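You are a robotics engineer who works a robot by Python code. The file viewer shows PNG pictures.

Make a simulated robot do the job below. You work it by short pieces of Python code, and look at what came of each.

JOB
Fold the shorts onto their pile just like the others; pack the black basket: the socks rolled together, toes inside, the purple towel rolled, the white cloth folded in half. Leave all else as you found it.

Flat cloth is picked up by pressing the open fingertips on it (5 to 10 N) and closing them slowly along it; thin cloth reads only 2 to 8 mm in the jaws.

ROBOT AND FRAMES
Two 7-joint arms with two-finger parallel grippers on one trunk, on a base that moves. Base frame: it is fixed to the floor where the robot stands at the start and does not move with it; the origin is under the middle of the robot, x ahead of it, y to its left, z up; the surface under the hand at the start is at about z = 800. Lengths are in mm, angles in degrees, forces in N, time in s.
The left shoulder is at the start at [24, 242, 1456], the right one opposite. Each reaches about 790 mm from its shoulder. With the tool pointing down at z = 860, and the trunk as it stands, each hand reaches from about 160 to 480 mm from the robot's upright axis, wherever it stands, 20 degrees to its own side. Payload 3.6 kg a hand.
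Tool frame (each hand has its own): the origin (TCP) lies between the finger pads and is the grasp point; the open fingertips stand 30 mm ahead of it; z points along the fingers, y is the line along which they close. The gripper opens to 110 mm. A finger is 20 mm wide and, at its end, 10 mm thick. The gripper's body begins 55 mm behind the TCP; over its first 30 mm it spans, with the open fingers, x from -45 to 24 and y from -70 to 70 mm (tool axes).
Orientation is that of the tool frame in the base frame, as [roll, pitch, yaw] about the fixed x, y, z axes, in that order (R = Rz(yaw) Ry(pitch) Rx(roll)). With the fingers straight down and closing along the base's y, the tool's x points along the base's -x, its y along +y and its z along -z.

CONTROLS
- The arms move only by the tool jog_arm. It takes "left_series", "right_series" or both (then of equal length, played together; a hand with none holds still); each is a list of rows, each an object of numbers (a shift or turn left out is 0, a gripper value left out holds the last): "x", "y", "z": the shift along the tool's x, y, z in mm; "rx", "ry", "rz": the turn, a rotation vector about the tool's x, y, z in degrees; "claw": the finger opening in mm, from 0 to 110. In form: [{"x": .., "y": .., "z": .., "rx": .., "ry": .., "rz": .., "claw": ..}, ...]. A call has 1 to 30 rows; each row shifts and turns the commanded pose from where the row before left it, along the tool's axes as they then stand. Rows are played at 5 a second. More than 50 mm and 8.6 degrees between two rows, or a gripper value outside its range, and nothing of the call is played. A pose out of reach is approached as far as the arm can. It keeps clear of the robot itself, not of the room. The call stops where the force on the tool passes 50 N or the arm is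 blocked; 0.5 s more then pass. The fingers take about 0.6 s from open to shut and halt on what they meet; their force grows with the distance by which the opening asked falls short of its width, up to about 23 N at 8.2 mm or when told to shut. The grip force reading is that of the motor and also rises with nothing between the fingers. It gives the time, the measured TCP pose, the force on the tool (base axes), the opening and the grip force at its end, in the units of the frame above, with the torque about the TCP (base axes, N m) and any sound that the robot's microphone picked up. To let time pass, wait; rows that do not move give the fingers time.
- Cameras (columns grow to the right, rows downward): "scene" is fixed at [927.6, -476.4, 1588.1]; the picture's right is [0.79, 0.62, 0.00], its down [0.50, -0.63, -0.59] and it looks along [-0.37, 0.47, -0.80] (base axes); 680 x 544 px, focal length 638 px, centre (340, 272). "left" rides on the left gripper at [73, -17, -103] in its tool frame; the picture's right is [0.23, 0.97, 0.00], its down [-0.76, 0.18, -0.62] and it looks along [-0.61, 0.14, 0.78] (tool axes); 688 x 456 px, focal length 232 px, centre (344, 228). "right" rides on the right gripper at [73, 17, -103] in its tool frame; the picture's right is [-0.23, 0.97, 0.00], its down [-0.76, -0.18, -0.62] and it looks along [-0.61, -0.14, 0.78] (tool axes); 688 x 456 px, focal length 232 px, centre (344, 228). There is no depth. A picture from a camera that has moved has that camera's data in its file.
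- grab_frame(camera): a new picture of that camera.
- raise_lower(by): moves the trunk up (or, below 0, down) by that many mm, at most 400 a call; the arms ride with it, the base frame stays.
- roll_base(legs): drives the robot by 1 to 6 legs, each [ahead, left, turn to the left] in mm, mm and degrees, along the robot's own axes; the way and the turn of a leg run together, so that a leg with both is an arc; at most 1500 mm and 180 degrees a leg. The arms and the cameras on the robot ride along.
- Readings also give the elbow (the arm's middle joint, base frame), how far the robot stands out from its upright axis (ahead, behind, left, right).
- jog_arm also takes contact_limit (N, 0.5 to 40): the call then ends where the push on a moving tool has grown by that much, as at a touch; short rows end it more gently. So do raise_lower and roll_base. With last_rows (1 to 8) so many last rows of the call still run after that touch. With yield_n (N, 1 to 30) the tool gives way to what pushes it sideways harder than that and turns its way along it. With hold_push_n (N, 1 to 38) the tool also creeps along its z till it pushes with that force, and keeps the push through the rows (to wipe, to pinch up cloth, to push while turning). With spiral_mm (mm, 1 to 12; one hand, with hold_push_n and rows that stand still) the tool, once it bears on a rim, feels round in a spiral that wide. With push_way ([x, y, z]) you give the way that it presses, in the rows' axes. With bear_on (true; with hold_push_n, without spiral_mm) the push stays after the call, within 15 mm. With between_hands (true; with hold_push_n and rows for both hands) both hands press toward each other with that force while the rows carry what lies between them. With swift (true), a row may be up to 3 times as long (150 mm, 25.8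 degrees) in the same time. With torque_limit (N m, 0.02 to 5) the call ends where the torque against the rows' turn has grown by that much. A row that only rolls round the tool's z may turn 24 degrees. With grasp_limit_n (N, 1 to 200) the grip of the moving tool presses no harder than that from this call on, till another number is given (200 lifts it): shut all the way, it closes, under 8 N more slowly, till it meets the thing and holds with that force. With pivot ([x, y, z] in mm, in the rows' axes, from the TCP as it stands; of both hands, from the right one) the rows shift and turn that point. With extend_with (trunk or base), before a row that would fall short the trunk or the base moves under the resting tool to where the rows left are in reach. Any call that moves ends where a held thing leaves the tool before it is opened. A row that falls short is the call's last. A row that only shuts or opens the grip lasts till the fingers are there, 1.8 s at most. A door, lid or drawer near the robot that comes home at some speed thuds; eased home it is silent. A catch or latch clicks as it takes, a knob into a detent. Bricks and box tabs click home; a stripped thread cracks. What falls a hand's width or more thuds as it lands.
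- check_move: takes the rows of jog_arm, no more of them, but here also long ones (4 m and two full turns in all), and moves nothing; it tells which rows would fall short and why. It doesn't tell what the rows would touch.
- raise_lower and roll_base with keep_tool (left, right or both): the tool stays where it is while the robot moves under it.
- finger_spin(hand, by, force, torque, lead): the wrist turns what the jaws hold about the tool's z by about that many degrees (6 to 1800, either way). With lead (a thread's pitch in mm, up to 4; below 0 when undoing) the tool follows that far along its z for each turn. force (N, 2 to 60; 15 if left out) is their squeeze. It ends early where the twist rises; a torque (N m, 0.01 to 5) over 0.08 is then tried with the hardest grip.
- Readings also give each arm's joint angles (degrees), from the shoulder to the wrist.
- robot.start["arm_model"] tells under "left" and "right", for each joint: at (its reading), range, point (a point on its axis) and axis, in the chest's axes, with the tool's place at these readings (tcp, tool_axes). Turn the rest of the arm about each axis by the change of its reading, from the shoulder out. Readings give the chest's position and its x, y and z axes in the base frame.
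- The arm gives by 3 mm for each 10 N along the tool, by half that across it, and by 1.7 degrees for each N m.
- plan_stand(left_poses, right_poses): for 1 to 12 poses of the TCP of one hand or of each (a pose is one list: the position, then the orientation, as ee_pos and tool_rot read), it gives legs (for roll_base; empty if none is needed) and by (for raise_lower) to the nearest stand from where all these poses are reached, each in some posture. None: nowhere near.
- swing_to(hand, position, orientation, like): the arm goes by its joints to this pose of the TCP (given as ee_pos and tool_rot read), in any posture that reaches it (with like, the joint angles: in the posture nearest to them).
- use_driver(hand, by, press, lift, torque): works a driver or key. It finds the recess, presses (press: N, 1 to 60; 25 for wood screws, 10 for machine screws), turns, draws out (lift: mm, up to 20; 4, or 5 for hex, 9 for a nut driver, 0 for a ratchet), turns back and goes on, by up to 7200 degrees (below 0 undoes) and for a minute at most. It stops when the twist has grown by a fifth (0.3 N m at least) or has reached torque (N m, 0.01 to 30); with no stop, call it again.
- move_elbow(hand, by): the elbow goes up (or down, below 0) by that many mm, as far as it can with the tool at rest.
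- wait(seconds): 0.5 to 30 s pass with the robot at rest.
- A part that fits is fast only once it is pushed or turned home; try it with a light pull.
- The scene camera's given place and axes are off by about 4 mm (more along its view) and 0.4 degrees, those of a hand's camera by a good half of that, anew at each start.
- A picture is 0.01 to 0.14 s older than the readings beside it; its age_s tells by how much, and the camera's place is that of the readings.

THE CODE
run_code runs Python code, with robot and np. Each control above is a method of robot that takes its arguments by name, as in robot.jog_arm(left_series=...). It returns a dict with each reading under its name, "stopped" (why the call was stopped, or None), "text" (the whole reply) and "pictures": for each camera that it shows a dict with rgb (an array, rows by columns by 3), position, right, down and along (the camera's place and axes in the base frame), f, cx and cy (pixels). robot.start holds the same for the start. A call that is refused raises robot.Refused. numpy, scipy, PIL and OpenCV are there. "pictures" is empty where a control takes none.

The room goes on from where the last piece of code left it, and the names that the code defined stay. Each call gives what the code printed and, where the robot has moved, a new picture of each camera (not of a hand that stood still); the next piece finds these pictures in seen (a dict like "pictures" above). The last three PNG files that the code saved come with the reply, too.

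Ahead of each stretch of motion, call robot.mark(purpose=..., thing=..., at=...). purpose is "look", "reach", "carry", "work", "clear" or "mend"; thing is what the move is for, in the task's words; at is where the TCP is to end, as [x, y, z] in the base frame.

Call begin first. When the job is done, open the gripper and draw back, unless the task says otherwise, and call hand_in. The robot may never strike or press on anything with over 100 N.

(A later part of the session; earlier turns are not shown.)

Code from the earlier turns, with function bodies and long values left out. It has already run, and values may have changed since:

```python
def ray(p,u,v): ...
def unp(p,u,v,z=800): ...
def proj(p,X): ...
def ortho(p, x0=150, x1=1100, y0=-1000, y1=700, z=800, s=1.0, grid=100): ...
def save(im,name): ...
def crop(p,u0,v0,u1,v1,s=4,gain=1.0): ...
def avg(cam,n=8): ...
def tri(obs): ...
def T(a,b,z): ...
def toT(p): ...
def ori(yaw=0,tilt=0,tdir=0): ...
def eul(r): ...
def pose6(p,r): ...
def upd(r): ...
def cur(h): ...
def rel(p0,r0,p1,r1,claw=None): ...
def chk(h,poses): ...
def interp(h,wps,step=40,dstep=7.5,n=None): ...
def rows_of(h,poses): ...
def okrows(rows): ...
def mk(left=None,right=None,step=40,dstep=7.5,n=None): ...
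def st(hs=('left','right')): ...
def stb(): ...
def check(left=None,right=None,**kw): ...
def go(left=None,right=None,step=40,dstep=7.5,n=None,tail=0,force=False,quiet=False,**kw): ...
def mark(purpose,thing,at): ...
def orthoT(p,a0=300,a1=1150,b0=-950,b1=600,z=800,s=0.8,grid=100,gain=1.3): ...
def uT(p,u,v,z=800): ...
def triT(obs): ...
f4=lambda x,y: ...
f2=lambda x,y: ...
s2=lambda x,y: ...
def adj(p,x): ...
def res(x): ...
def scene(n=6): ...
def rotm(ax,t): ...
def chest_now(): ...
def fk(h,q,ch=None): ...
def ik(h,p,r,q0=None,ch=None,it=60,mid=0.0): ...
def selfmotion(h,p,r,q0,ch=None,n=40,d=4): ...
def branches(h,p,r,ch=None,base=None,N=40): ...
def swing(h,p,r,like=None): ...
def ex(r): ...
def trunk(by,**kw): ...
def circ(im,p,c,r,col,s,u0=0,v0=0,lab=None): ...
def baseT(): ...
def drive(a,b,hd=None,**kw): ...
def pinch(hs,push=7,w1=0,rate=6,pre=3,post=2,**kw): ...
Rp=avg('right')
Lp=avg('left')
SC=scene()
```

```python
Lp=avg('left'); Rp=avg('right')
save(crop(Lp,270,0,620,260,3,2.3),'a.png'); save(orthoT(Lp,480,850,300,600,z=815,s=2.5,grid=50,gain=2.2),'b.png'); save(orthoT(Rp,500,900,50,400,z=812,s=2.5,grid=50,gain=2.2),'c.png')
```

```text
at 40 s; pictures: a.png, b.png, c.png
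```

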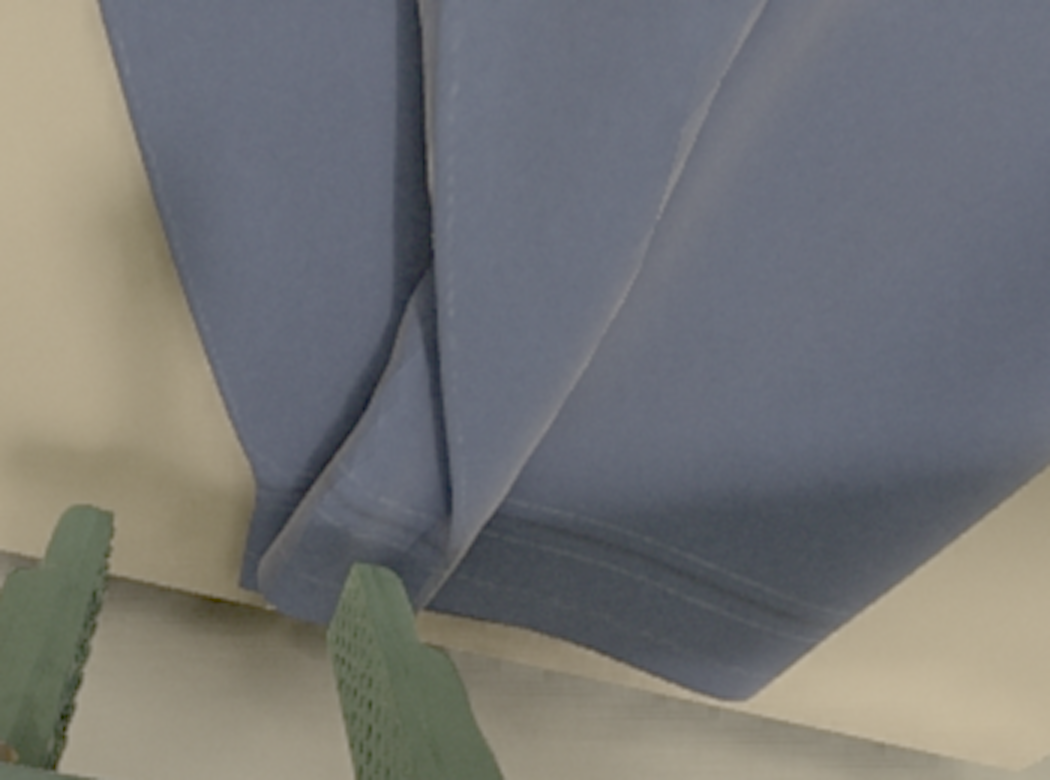

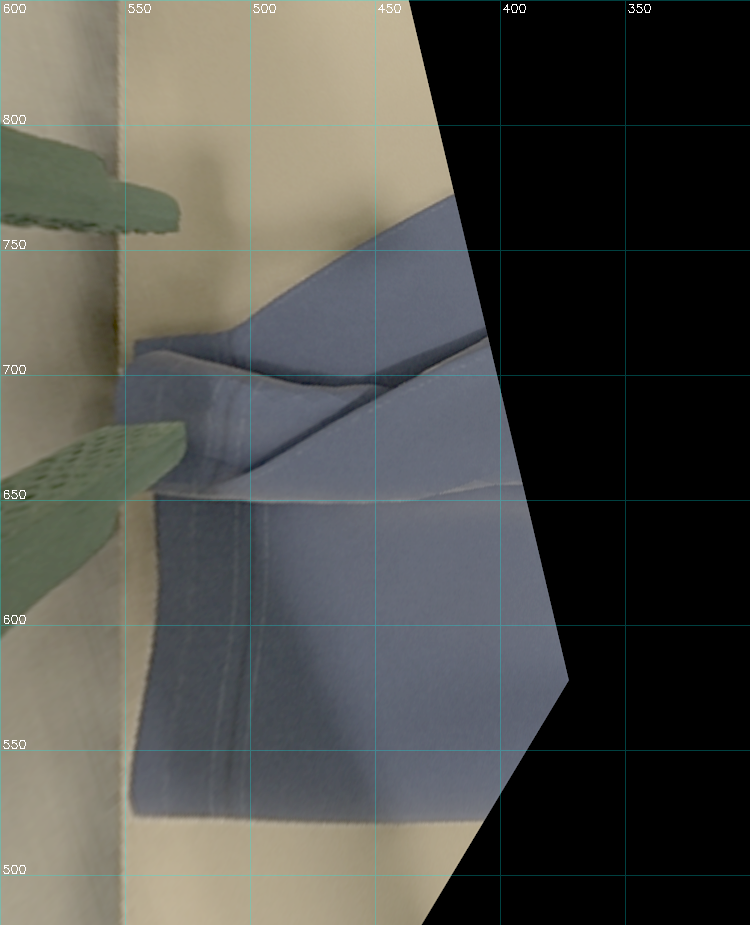

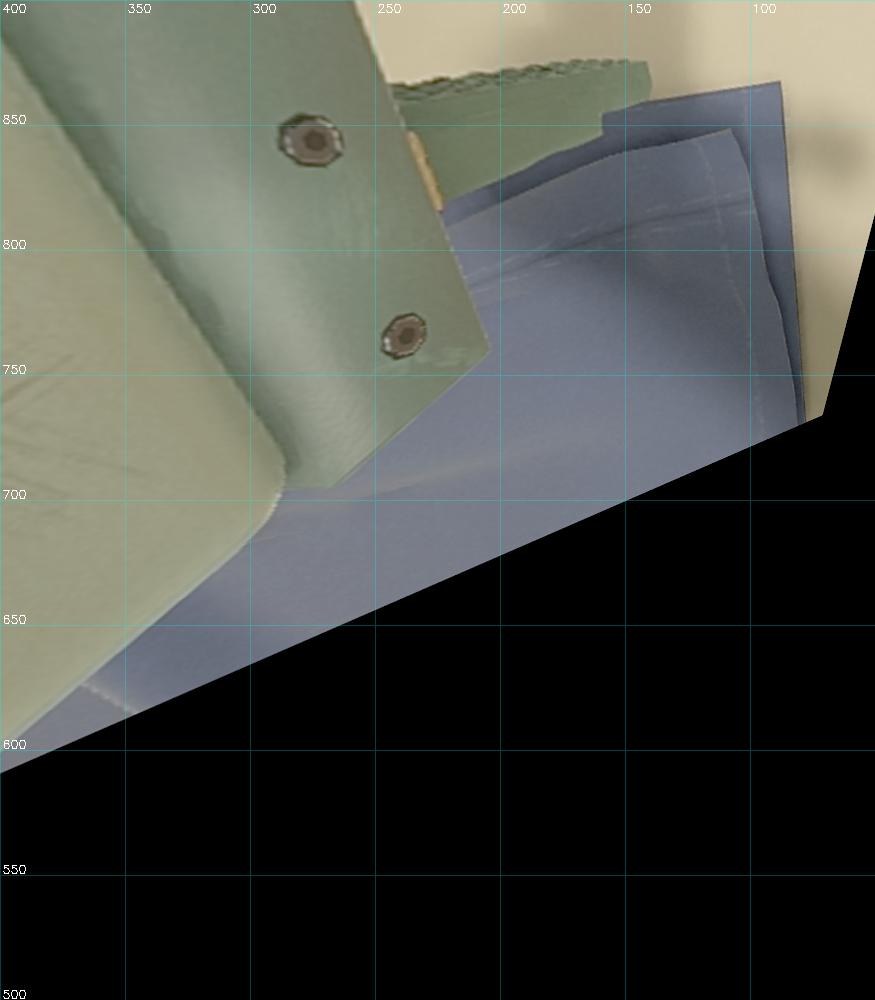

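```python
mark('work','the shorts (smooth the turned-back hip edge)',T(790,445,846))
r=go(left=[(T(650,455,905),ori(40,15),70),(T(603,445,868),ori(4,25),90),(T(606,445,842),ori(4,25),90)],
     right=[(T(800,20,935),ori(45,15),60),(T(720,-20,960),ori(4,15),70)],step=30)
r=go(left=[(T(760,445,842),ori(4,25)),(T(795,440,850),ori(4,25)),(T(790,420,910),ori(4,15))],step=16)
SC=scene(); save(orthoT(SC,450,950,0,600,z=808,s=1.8,grid=50,gain=1.8),'a.png')
```

```text
["left joints allow a turn about the tool's z of: [270.0, -70.0]", "right joints allow a turn about the tool's z of: [70.0, -260.0]"]
left T [605.  444.8 841.5] z [ 0.42  0.01 -0.91] y [-0.06  1.   -0.02] w 89.9 g 0.1 F [-0.1  0.2  0.1] q [3, 23, -14, 117, 46, -100, 52] elb [251. 519. 957.]
right T [721.2 -20.4 960.4] z [ 0.25 -0.   -0.97] y [-0.07  1.   -0.02] w 69.5 g 0.1 F [-0.1  0.2  0. ] q [76, 49, -84, 110, 90, -96, 93] elb [ 533. -272. 1174.]
["left joints allow a turn about the tool's z of: [230.0, -150.0]"]
left T [789.9 420.4 911.1] z [ 0.27 -0.01 -0.96] y [-0.07  1.   -0.03] w 89.9 g 0.1 F [-0.3  0.4  0. ] q [44, 7, -16, 74, 53, -116, 51] elb [ 460.  454. 1022.]
at 46 s; pictures: scene, right, left, a.png
```

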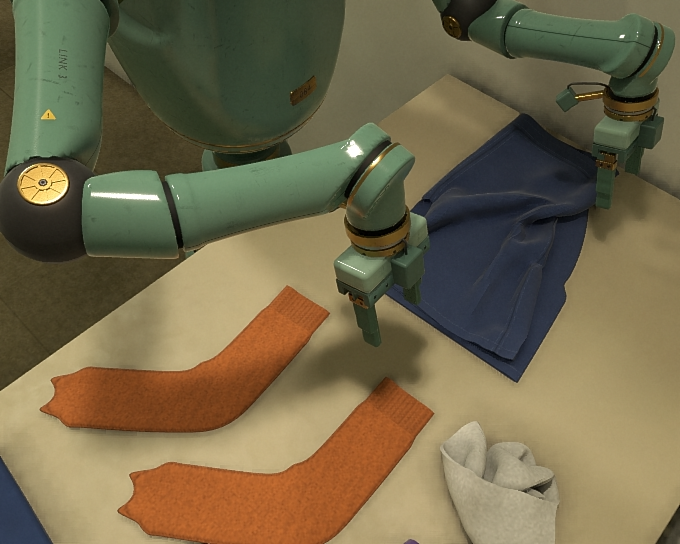

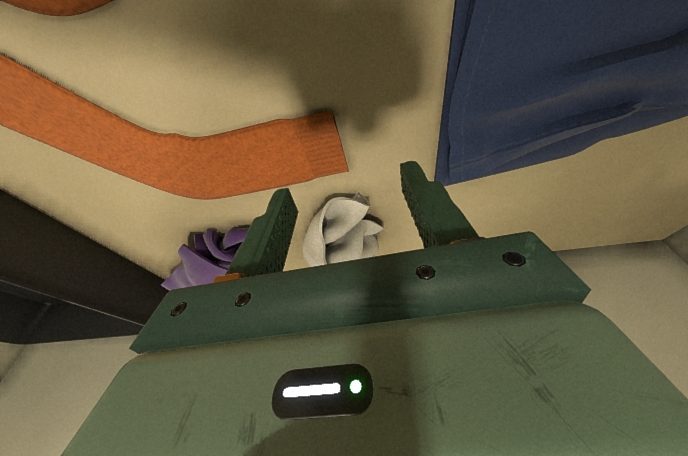

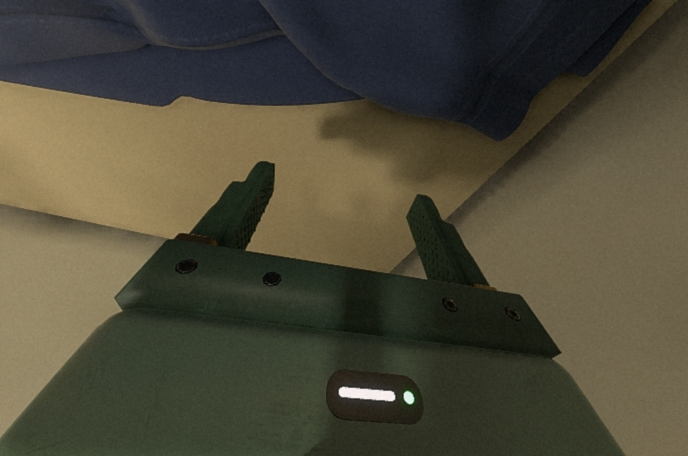

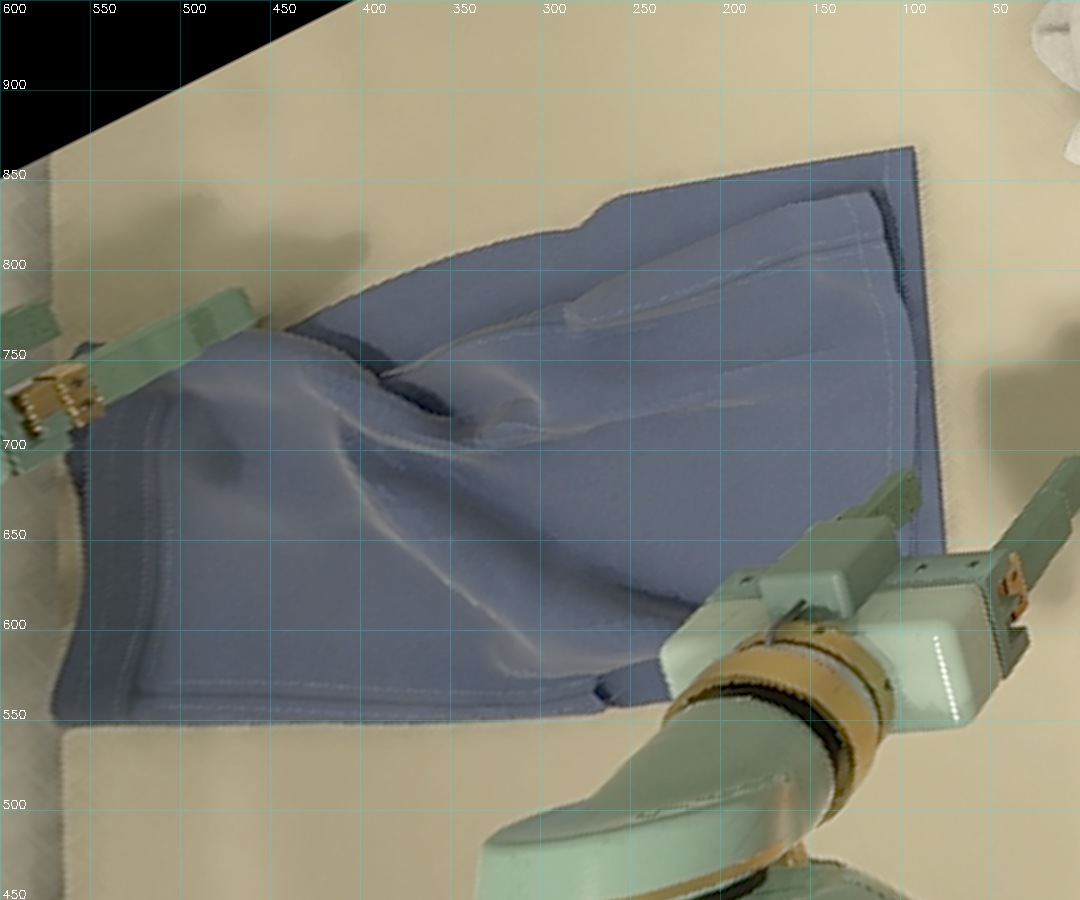

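```python
Lp=avg('left'); Rp=avg('right'); SC=scene(10)
save(crop(SC,400,100,620,390,4,2.1),'a.png'); save(crop(Lp,0,0,688,170,2,2.4),'b.png'); save(crop(Rp,420,0,688,200,4,2.3),'c.png')
```

```text
at 46 s; pictures: a.png, b.png, c.png
```

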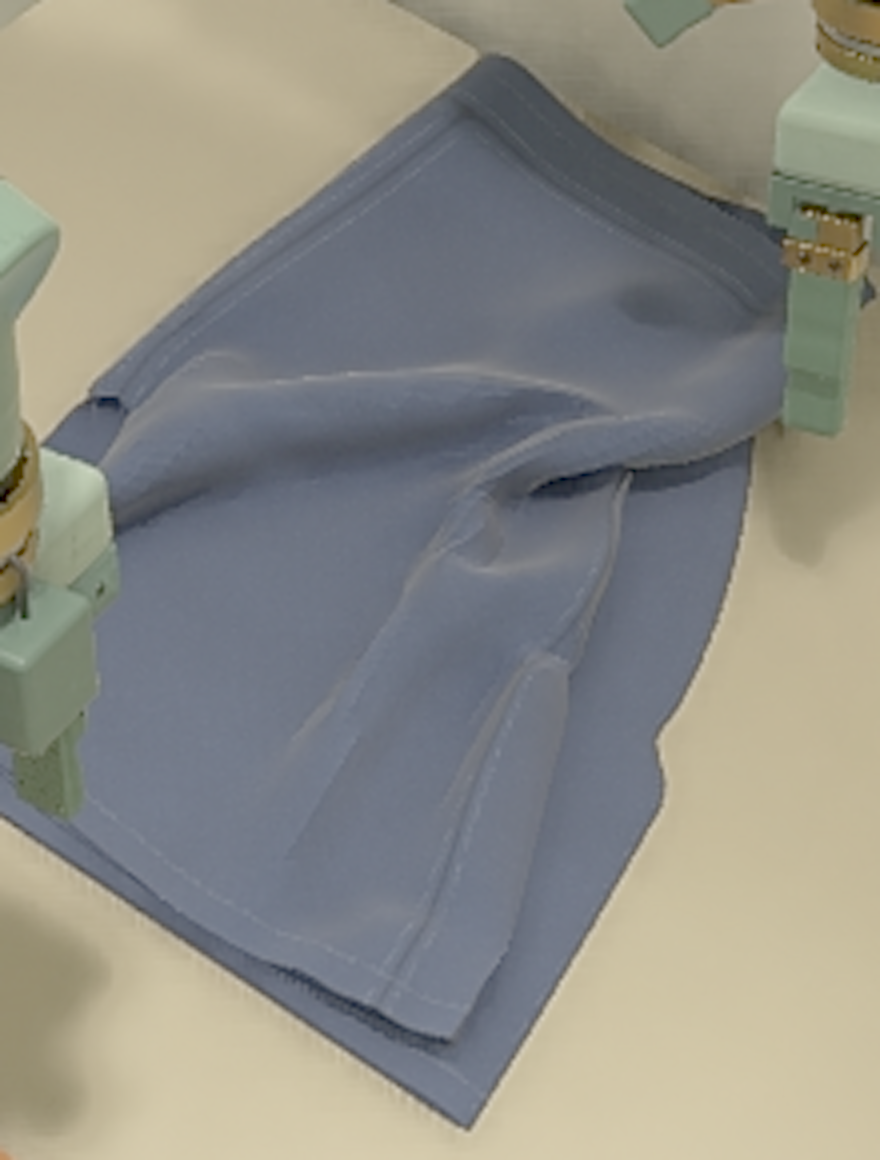

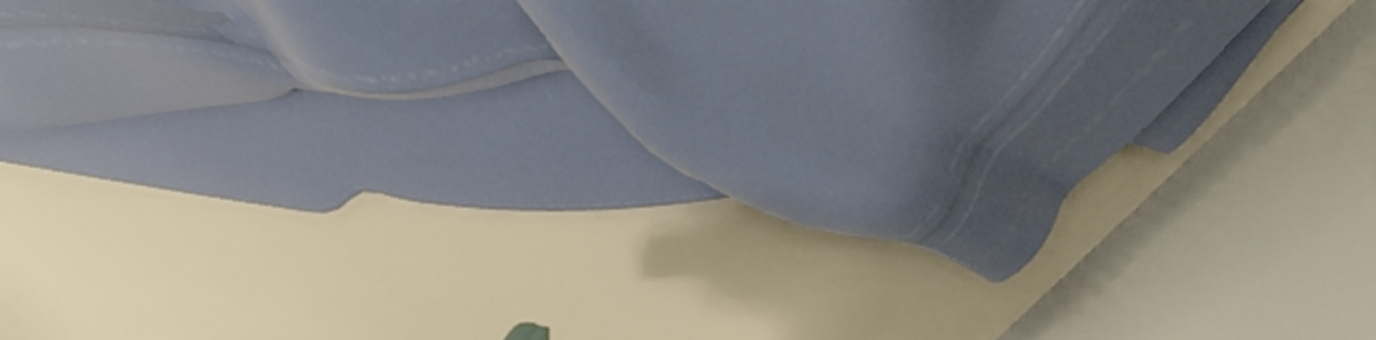

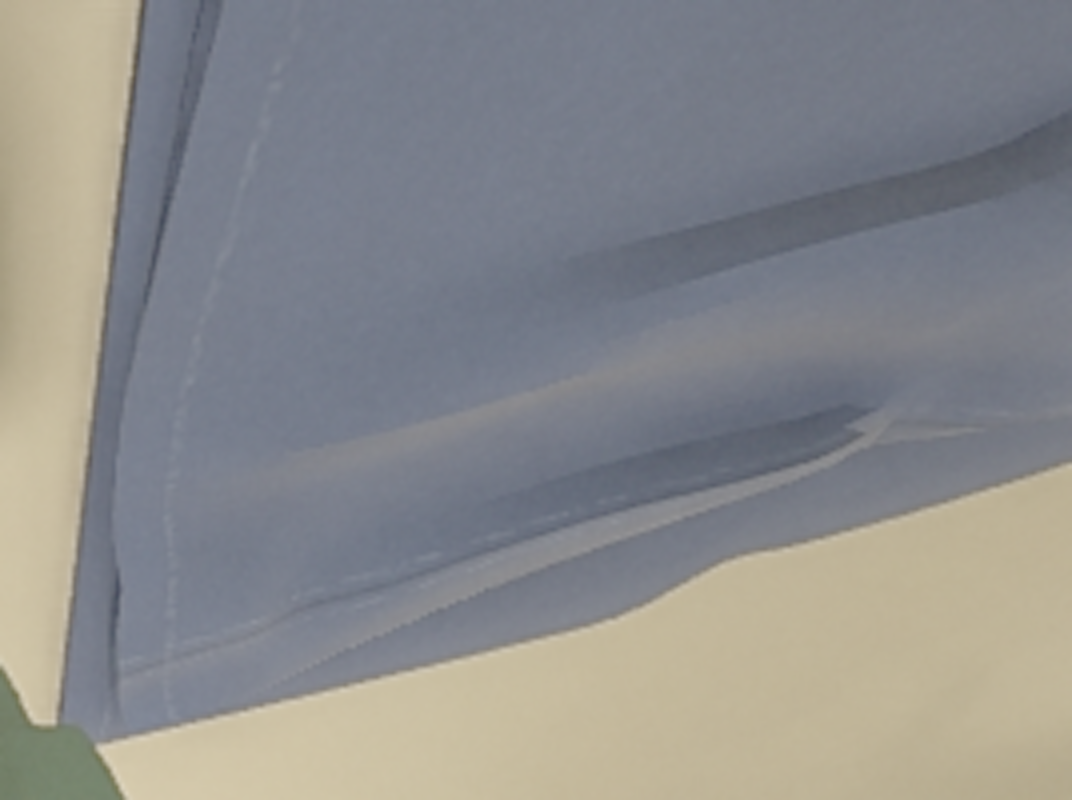

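```python
print('notch',triT([(SC,541,265),(Lp,148.5,44),(Rp,642.5,105)]))
print('hem corner top',triT([(SC,400+453/4,100+1040/4),(Rp,420+122/4,738/4)]))
mark('reach','the shorts (outer edge of the upper leg)',T(765,280,900))
r=go(left=[(T(620,170,935),ori(-25,12,-29),70)],right=[(T(765,30,925),ori(68,0),54)],step=35)
drive(215,130,35)
```

```text
notch (array([780.1, 278.1, 816.9]), [[-0.6, 0.2], [0.9, -1.1], [-0.0, 1.5]])
hem corner top (array([848. , 106.2, 823.5]), [[-0.9, 0.9], [1.3, 0.4]])
["left joints allow a turn about the tool's z of: [260.0, 0.0]", "right joints allow a turn about the tool's z of: [160.0, -190.0]"]
left T [619.8 170.3 935.3] z [ 0.18 -0.1  -0.98] y [ 0.42  0.91 -0.02] w 68.9 g 0.0 F [-0.3  0.3  0. ] q [28, -10, -40, 103, 71, -153, 78] elb [392. 346. 975.]
right T [764.3  30.7 924.7] z [-0.  0. -1.] y [-0.93  0.37  0.  ] w 55.4 g 0.0 F [0.1 0.  0. ] q [75, 32, -82, 81, 105, -101, 18] elb [ 577. -187. 1153.]
left T [556.8 330.5 935.2] z [ 0.2  -0.   -0.98] y [-0.06  1.   -0.02] w 68.9 g 0.0 F [-0.4 -0.  -0.1] q [29, -8, -42, 103, 73, -152, 80] elb [274. 388. 976.]
right T [750.7 276.8 925.2] z [-0.  0. -1.] y [-0.99 -0.12  0.  ] w 55.4 g 0.0 F [ 0.2 -0.3  0.3] q [75, 32, -82, 81, 105, -102, 18] elb [ 690.   -4. 1153.]
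base [210.8 128.6   0. ] hd 34.4 chest [ 241.  148. 1249.] bow 5.6 trunk [-363.0, 400.0] out [590.0, 320.0, 300.0, 450.0] t 51.7
at 52 s; pictures: scene, right, left
```

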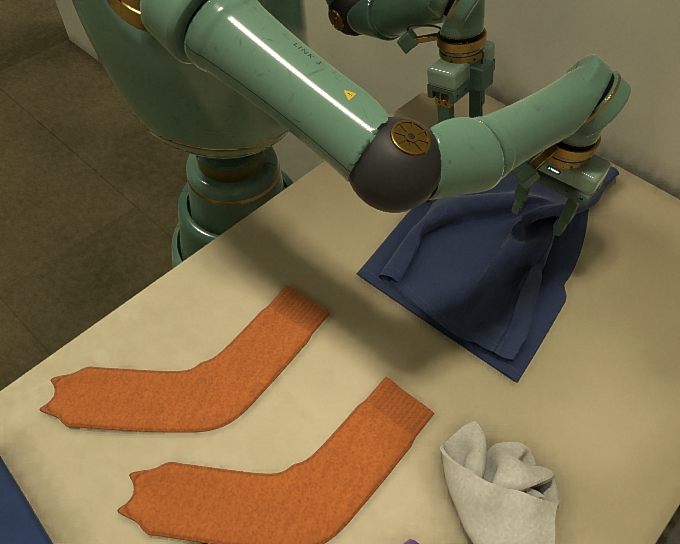

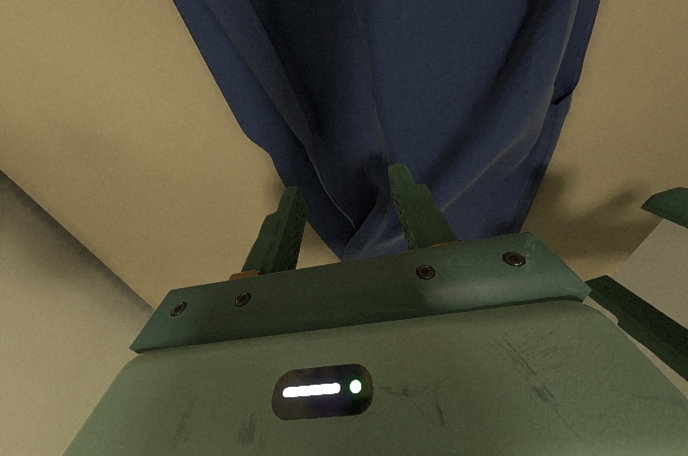

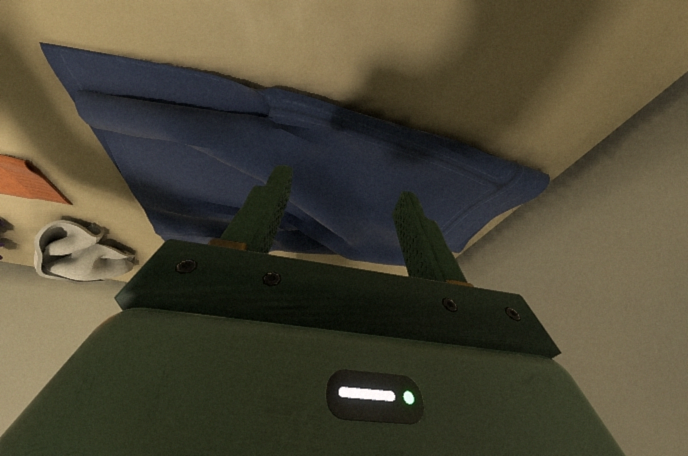

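```python
Lp=avg('left'); Rp=avg('right'); SC=scene(10)
save(orthoT(SC,500,920,30,600,z=812,s=2,grid=50,gain=2.1),'a.png'); save(orthoT(Lp,500,920,30,600,z=812,s=2,grid=50,gain=2.3),'b.png'); save(orthoT(Rp,500,920,30,600,z=812,s=2,grid=50,gain=2.3),'c.png')
```

```text
at 52 s; pictures: a.png, b.png, c.png
```

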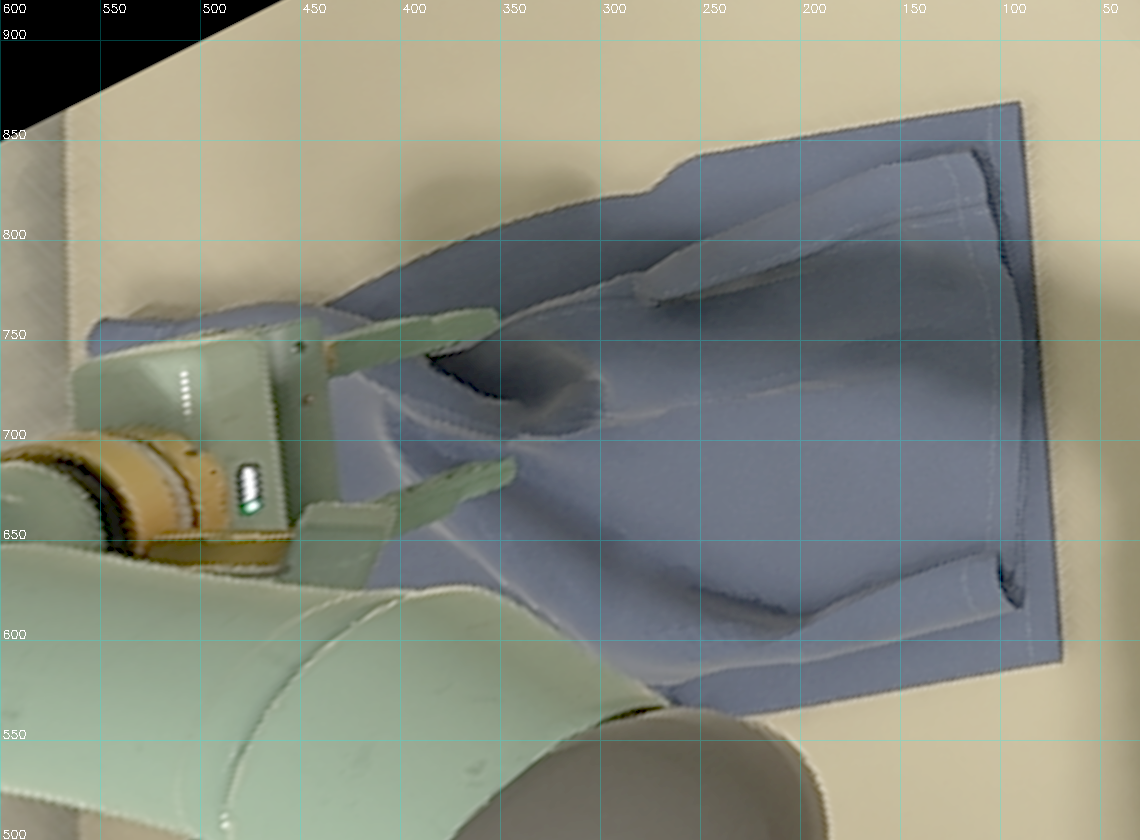

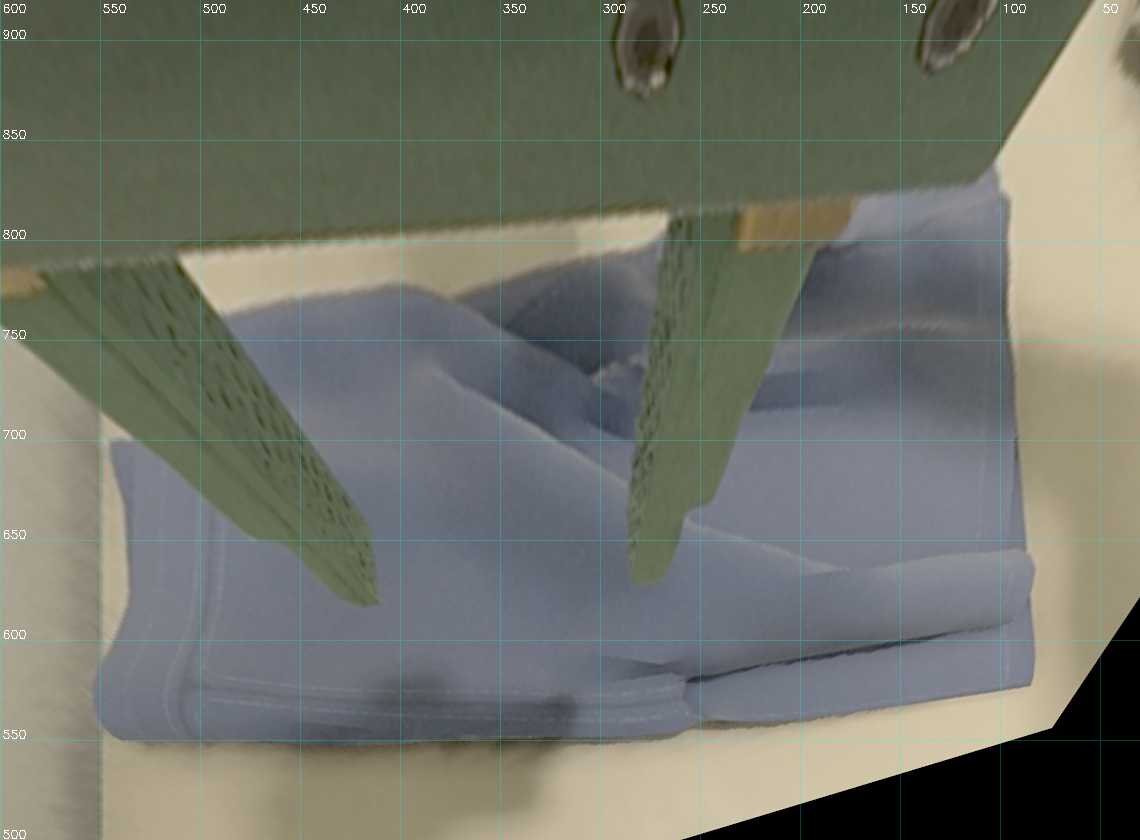

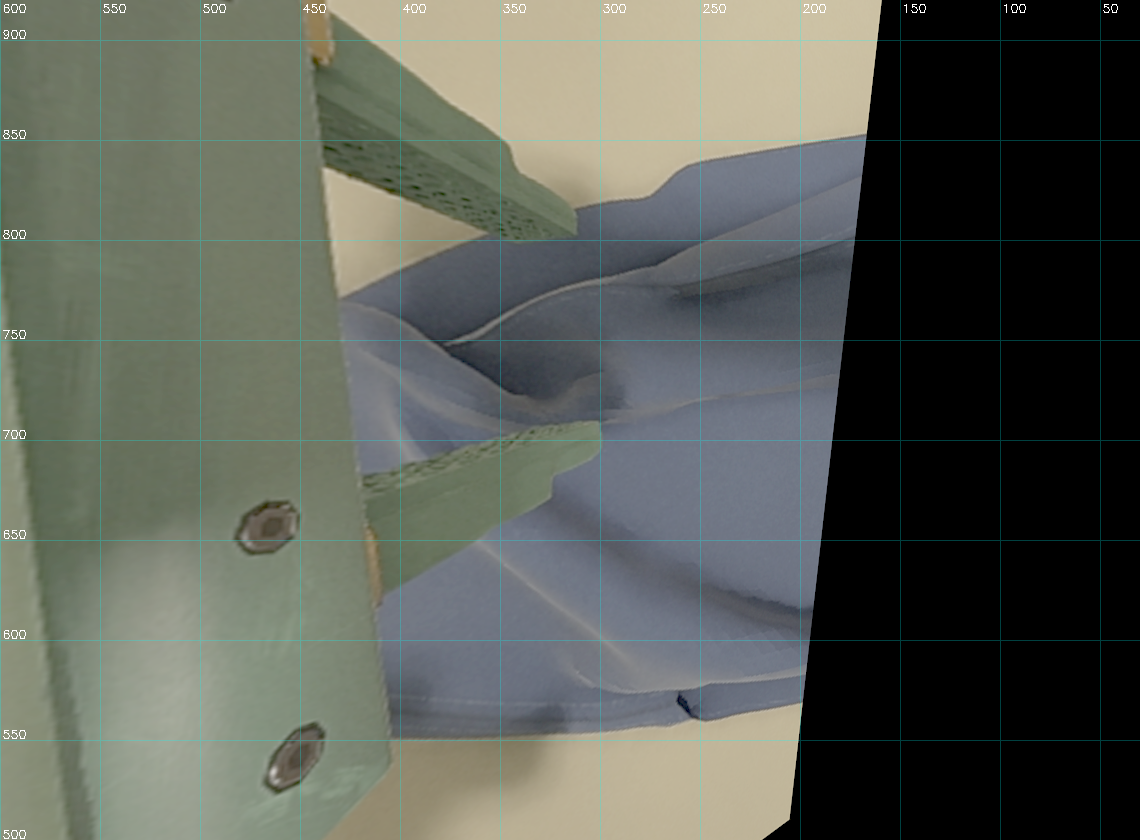

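```python
mark('reach','the shorts (outer edge of the upper leg)',T(766,283,840))
r=go(right=[(T(765,283,865),ori(100,0),60),(T(766,283,840),ori(100,0),60)],step=20,tail=2)
r=upd(robot.jog_arm(right_series=[{'claw':c} for c in (50,40,30,20,10,0)]+[{'x':0}])); ex(r); st(['right'])
```

```text
["right joints allow a turn about the tool's z of: [170.0, -170.0]"]
right T [765.7 283.  840.4] z [-0.  0. -1.] y [-0.99 -0.17  0.  ] w 58.4 g 0.1 F [ 0.7 -0.   1.1] q [67, 25, -81, 65, 95, -91, 2] elb [ 668.   22. 1110.]
right T [765.2 284.7 841.9] z [-0.   -0.01 -1.  ] y [-0.99 -0.17  0.  ] w 3.2 g 23.0 F [-0.8  0.1  3.7] q [67, 24, -81, 64, 95, -91, 2] elb [ 668.   24. 1111.]
at 57 s; pictures: scene, right
```

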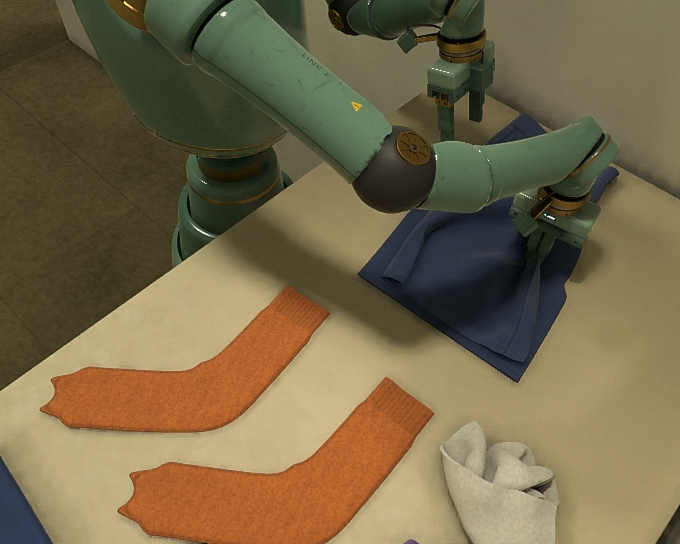

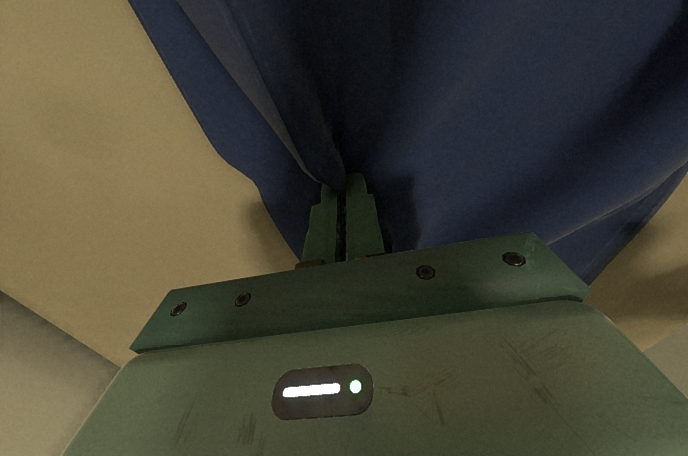

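```python
mark('work','the shorts (pull the upper leg straight)',T(812,280,880))
r=go(right=[(T(775,283,885),ori(98,0)),(T(808,281,885),ori(96,5))],step=15)
Lp=avg('left'); Rp=avg('right'); SC=scene(10)
save(crop(SC,340,100,640,400,3,2.1),'a.png'); save(crop(Lp,0,0,600,280,2,2.4),'b.png')
```

```text
["right joints allow a turn about the tool's z of: [170.0, -170.0]"]
right T [808.7 279.7 883.9] z [ 0.09  0.01 -1.  ] y [-0.99 -0.1  -0.09] w 3.2 g 23.4 F [-0.6  0.  -0.2] q [71, 27, -80, 65, 94, -93, 5] elb [ 679.   17. 1132.]
at 58 s; pictures: scene, right, a.png, b.png
```

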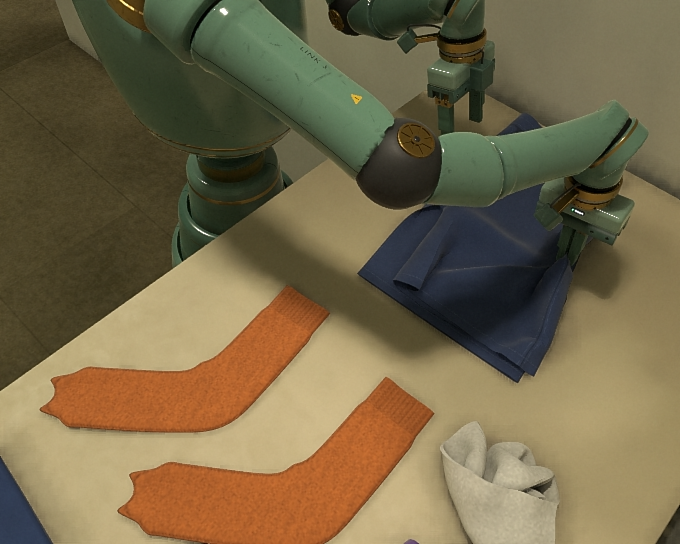

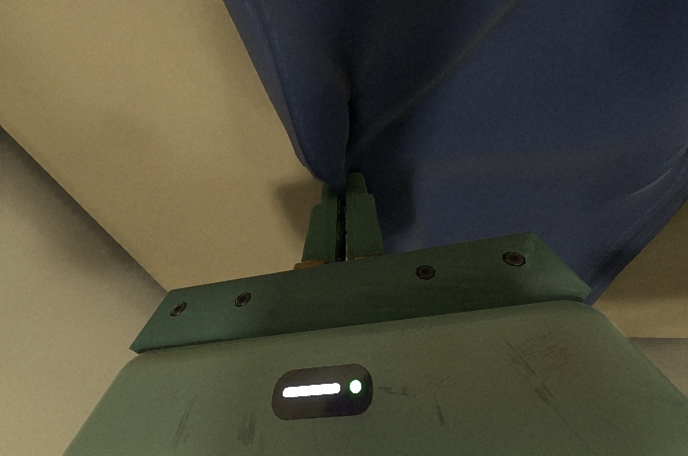

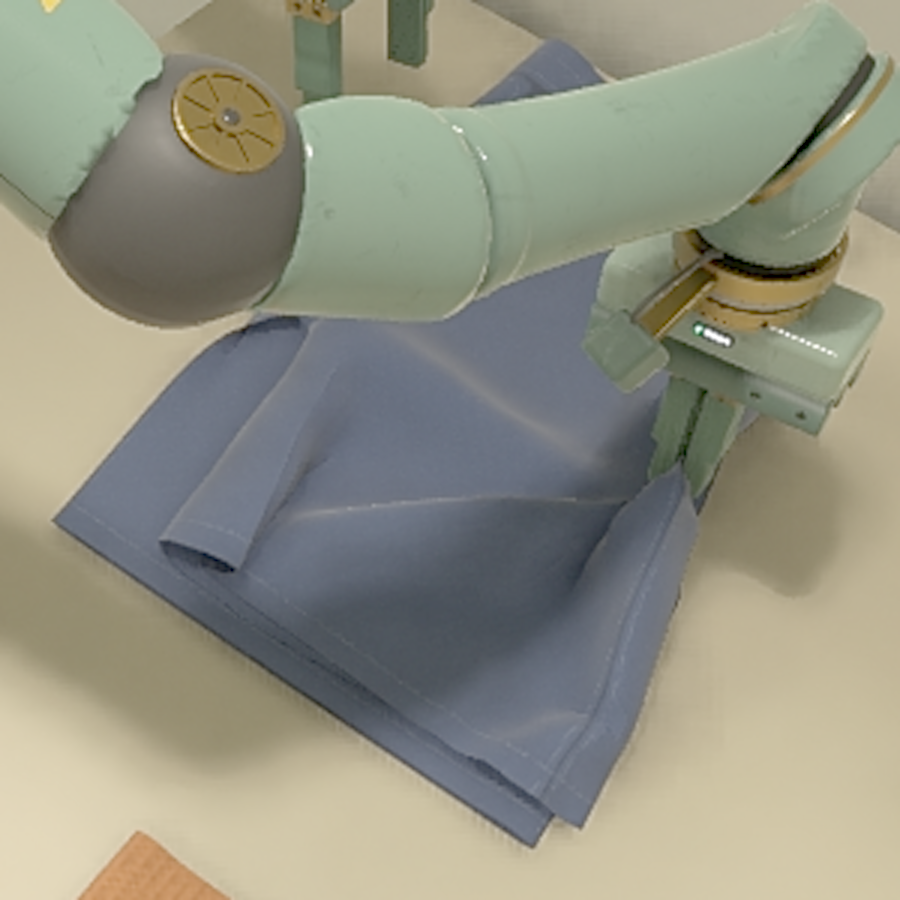

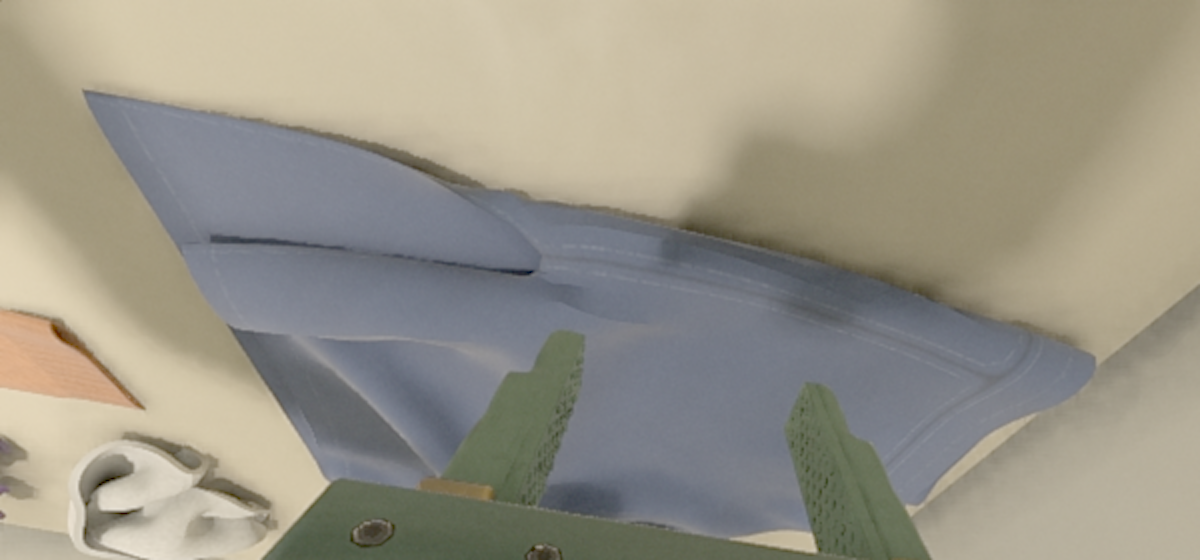

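```python
print('crotch',uT(Lp,270,131,818))
mark('work','the shorts (smooth the upper leg toward the fold)',T(520,255,840))
r=go(right=[(T(799,283,841),ori(96,0))],left=[(T(660,262,890),ori(4,20),70),(T(680,258,850),ori(4,20),70)],step=25)
r=go(left=[(T(676,258,839),ori(4,20)),(T(660,257,838),ori(4,20)),(T(590,254,838),ori(4,20))],step=12,tail=2)
Lp=avg('left'); SC=scene(10)
save(crop(SC,340,100,640,400,3,2.1),'a.png'); save(crop(Lp,0,0,688,280,2,2.4),'b.png')
```

```text
crotch [590.  261.3 818. ]
["left joints allow a turn about the tool's z of: [240.0, 0.0]", "right joints allow a turn about the tool's z of: [170.0, -170.0]"]
left T [680.2 257.5 850.3] z [ 0.34  0.   -0.94] y [-0.06  1.   -0.02] w 68.9 g 0.0 F [-0.   0.1  0.2] q [45, -18, -59, 59, 43, -91, 57] elb [ 348.  369. 1033.]
right T [799.1 282.6 842.4] z [ 0.   -0.01 -1.  ] y [-0.99 -0.11 -0.  ] w 3.1 g 22.9 F [ 1.3 -0.1  3.4] q [68, 22, -78, 54, 95, -91, -2] elb [ 666.   39. 1113.]
["left joints allow a turn about the tool's z of: [270.0, -20.0]"]
left T [589.3 254.3 837.9] z [ 0.34 -0.   -0.94] y [-0.06  1.   -0.02] w 68.9 g 0.1 F [ 1.6 -0.   1.3] q [31, -6, -62, 86, 42, -104, 66] elb [272. 391. 976.]
at 63 s; pictures: scene, right, left, a.png, b.png
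```

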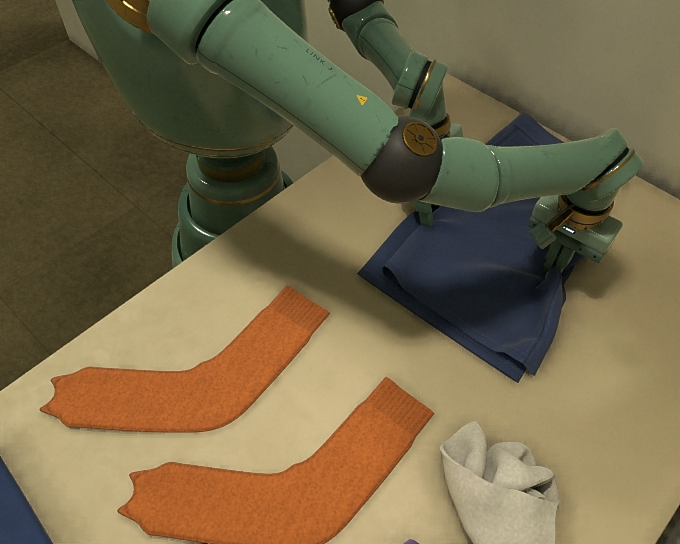

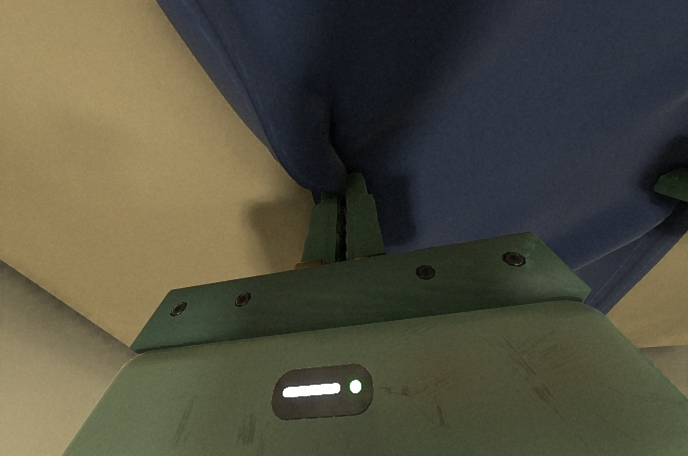

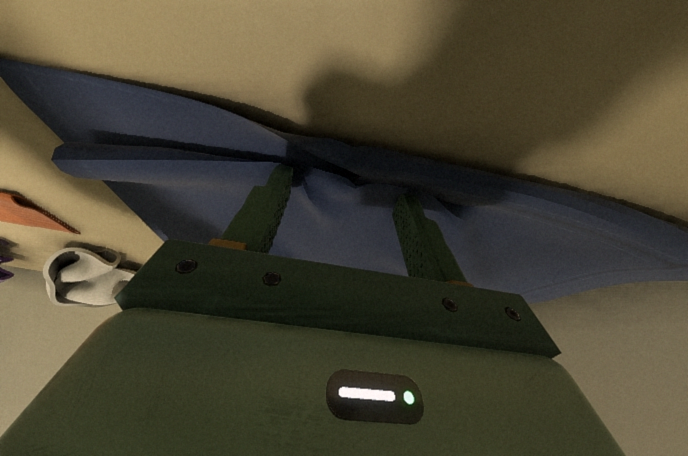

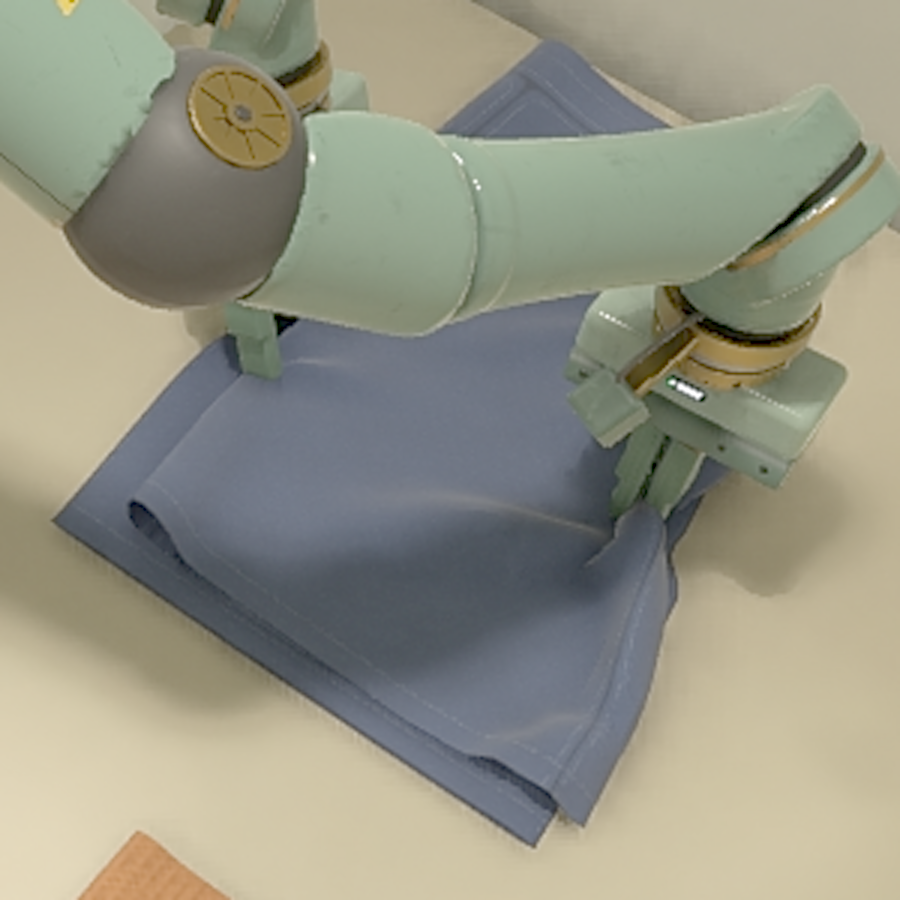

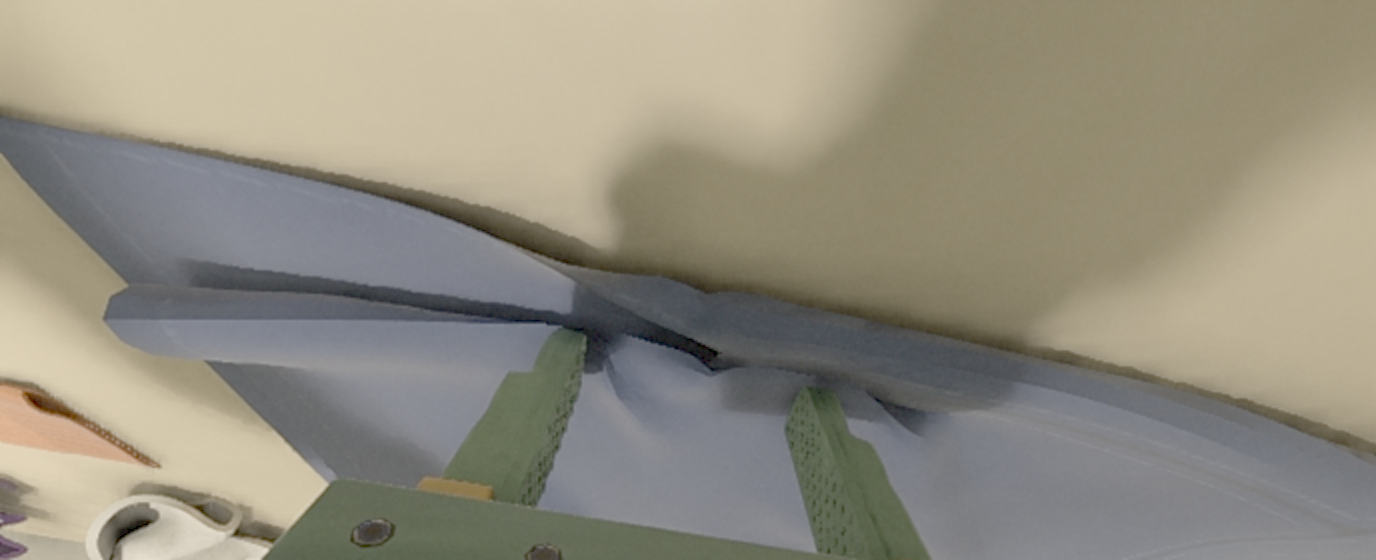

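```python
r=go(right=[(T(792,283,850),ori(96,0)),(T(755,279,850),ori(96,0))],left=[(T(582,254,838),ori(4,20)),(T(545,251,838),ori(4,20))],step=12,tail=1)
r=go(right=[(T(760,279,848),ori(96,0),30),(T(795,282,848),ori(96,0),44),(T(815,285,880),ori(100,0),54)],step=14)
Lp=avg('left'); SC=scene(10)
save(crop(SC,340,100,640,400,3,2.1),'a.png'); save(crop(Lp,0,0,688,280,2,2.4),'b.png')
```

```text
["left joints allow a turn about the tool's z of: [300.0, -30.0]", "right joints allow a turn about the tool's z of: [160.0, -180.0]"]
left T [545.  250.9 837.4] z [ 0.34 -0.   -0.94] y [-0.07  1.   -0.03] w 68.9 g 0.0 F [-0.1  0.2  0.1] q [25, -2, -62, 97, 42, -110, 70] elb [236. 394. 959.]
right T [754.8 279.2 848.7] z [ 0.   -0.01 -1.  ] y [-0.99 -0.11  0.  ] w 3.1 g 23.0 F [ 0.2 -0.3  0.3] q [67, 26, -80, 70, 95, -93, 10] elb [ 670.   13. 1111.]
["right joints allow a turn about the tool's z of: [180.0, -160.0]"]
right T [815.5 285.1 880.1] z [ 0.  0. -1.] y [-0.98 -0.17 -0.  ] w 54.2 g 0.0 F [-0.1  0.1  0.1] q [71, 22, -76, 54, 98, -96, -6] elb [ 672.   39. 1130.]
at 66 s; pictures: scene, right, left, a.png, b.png
```

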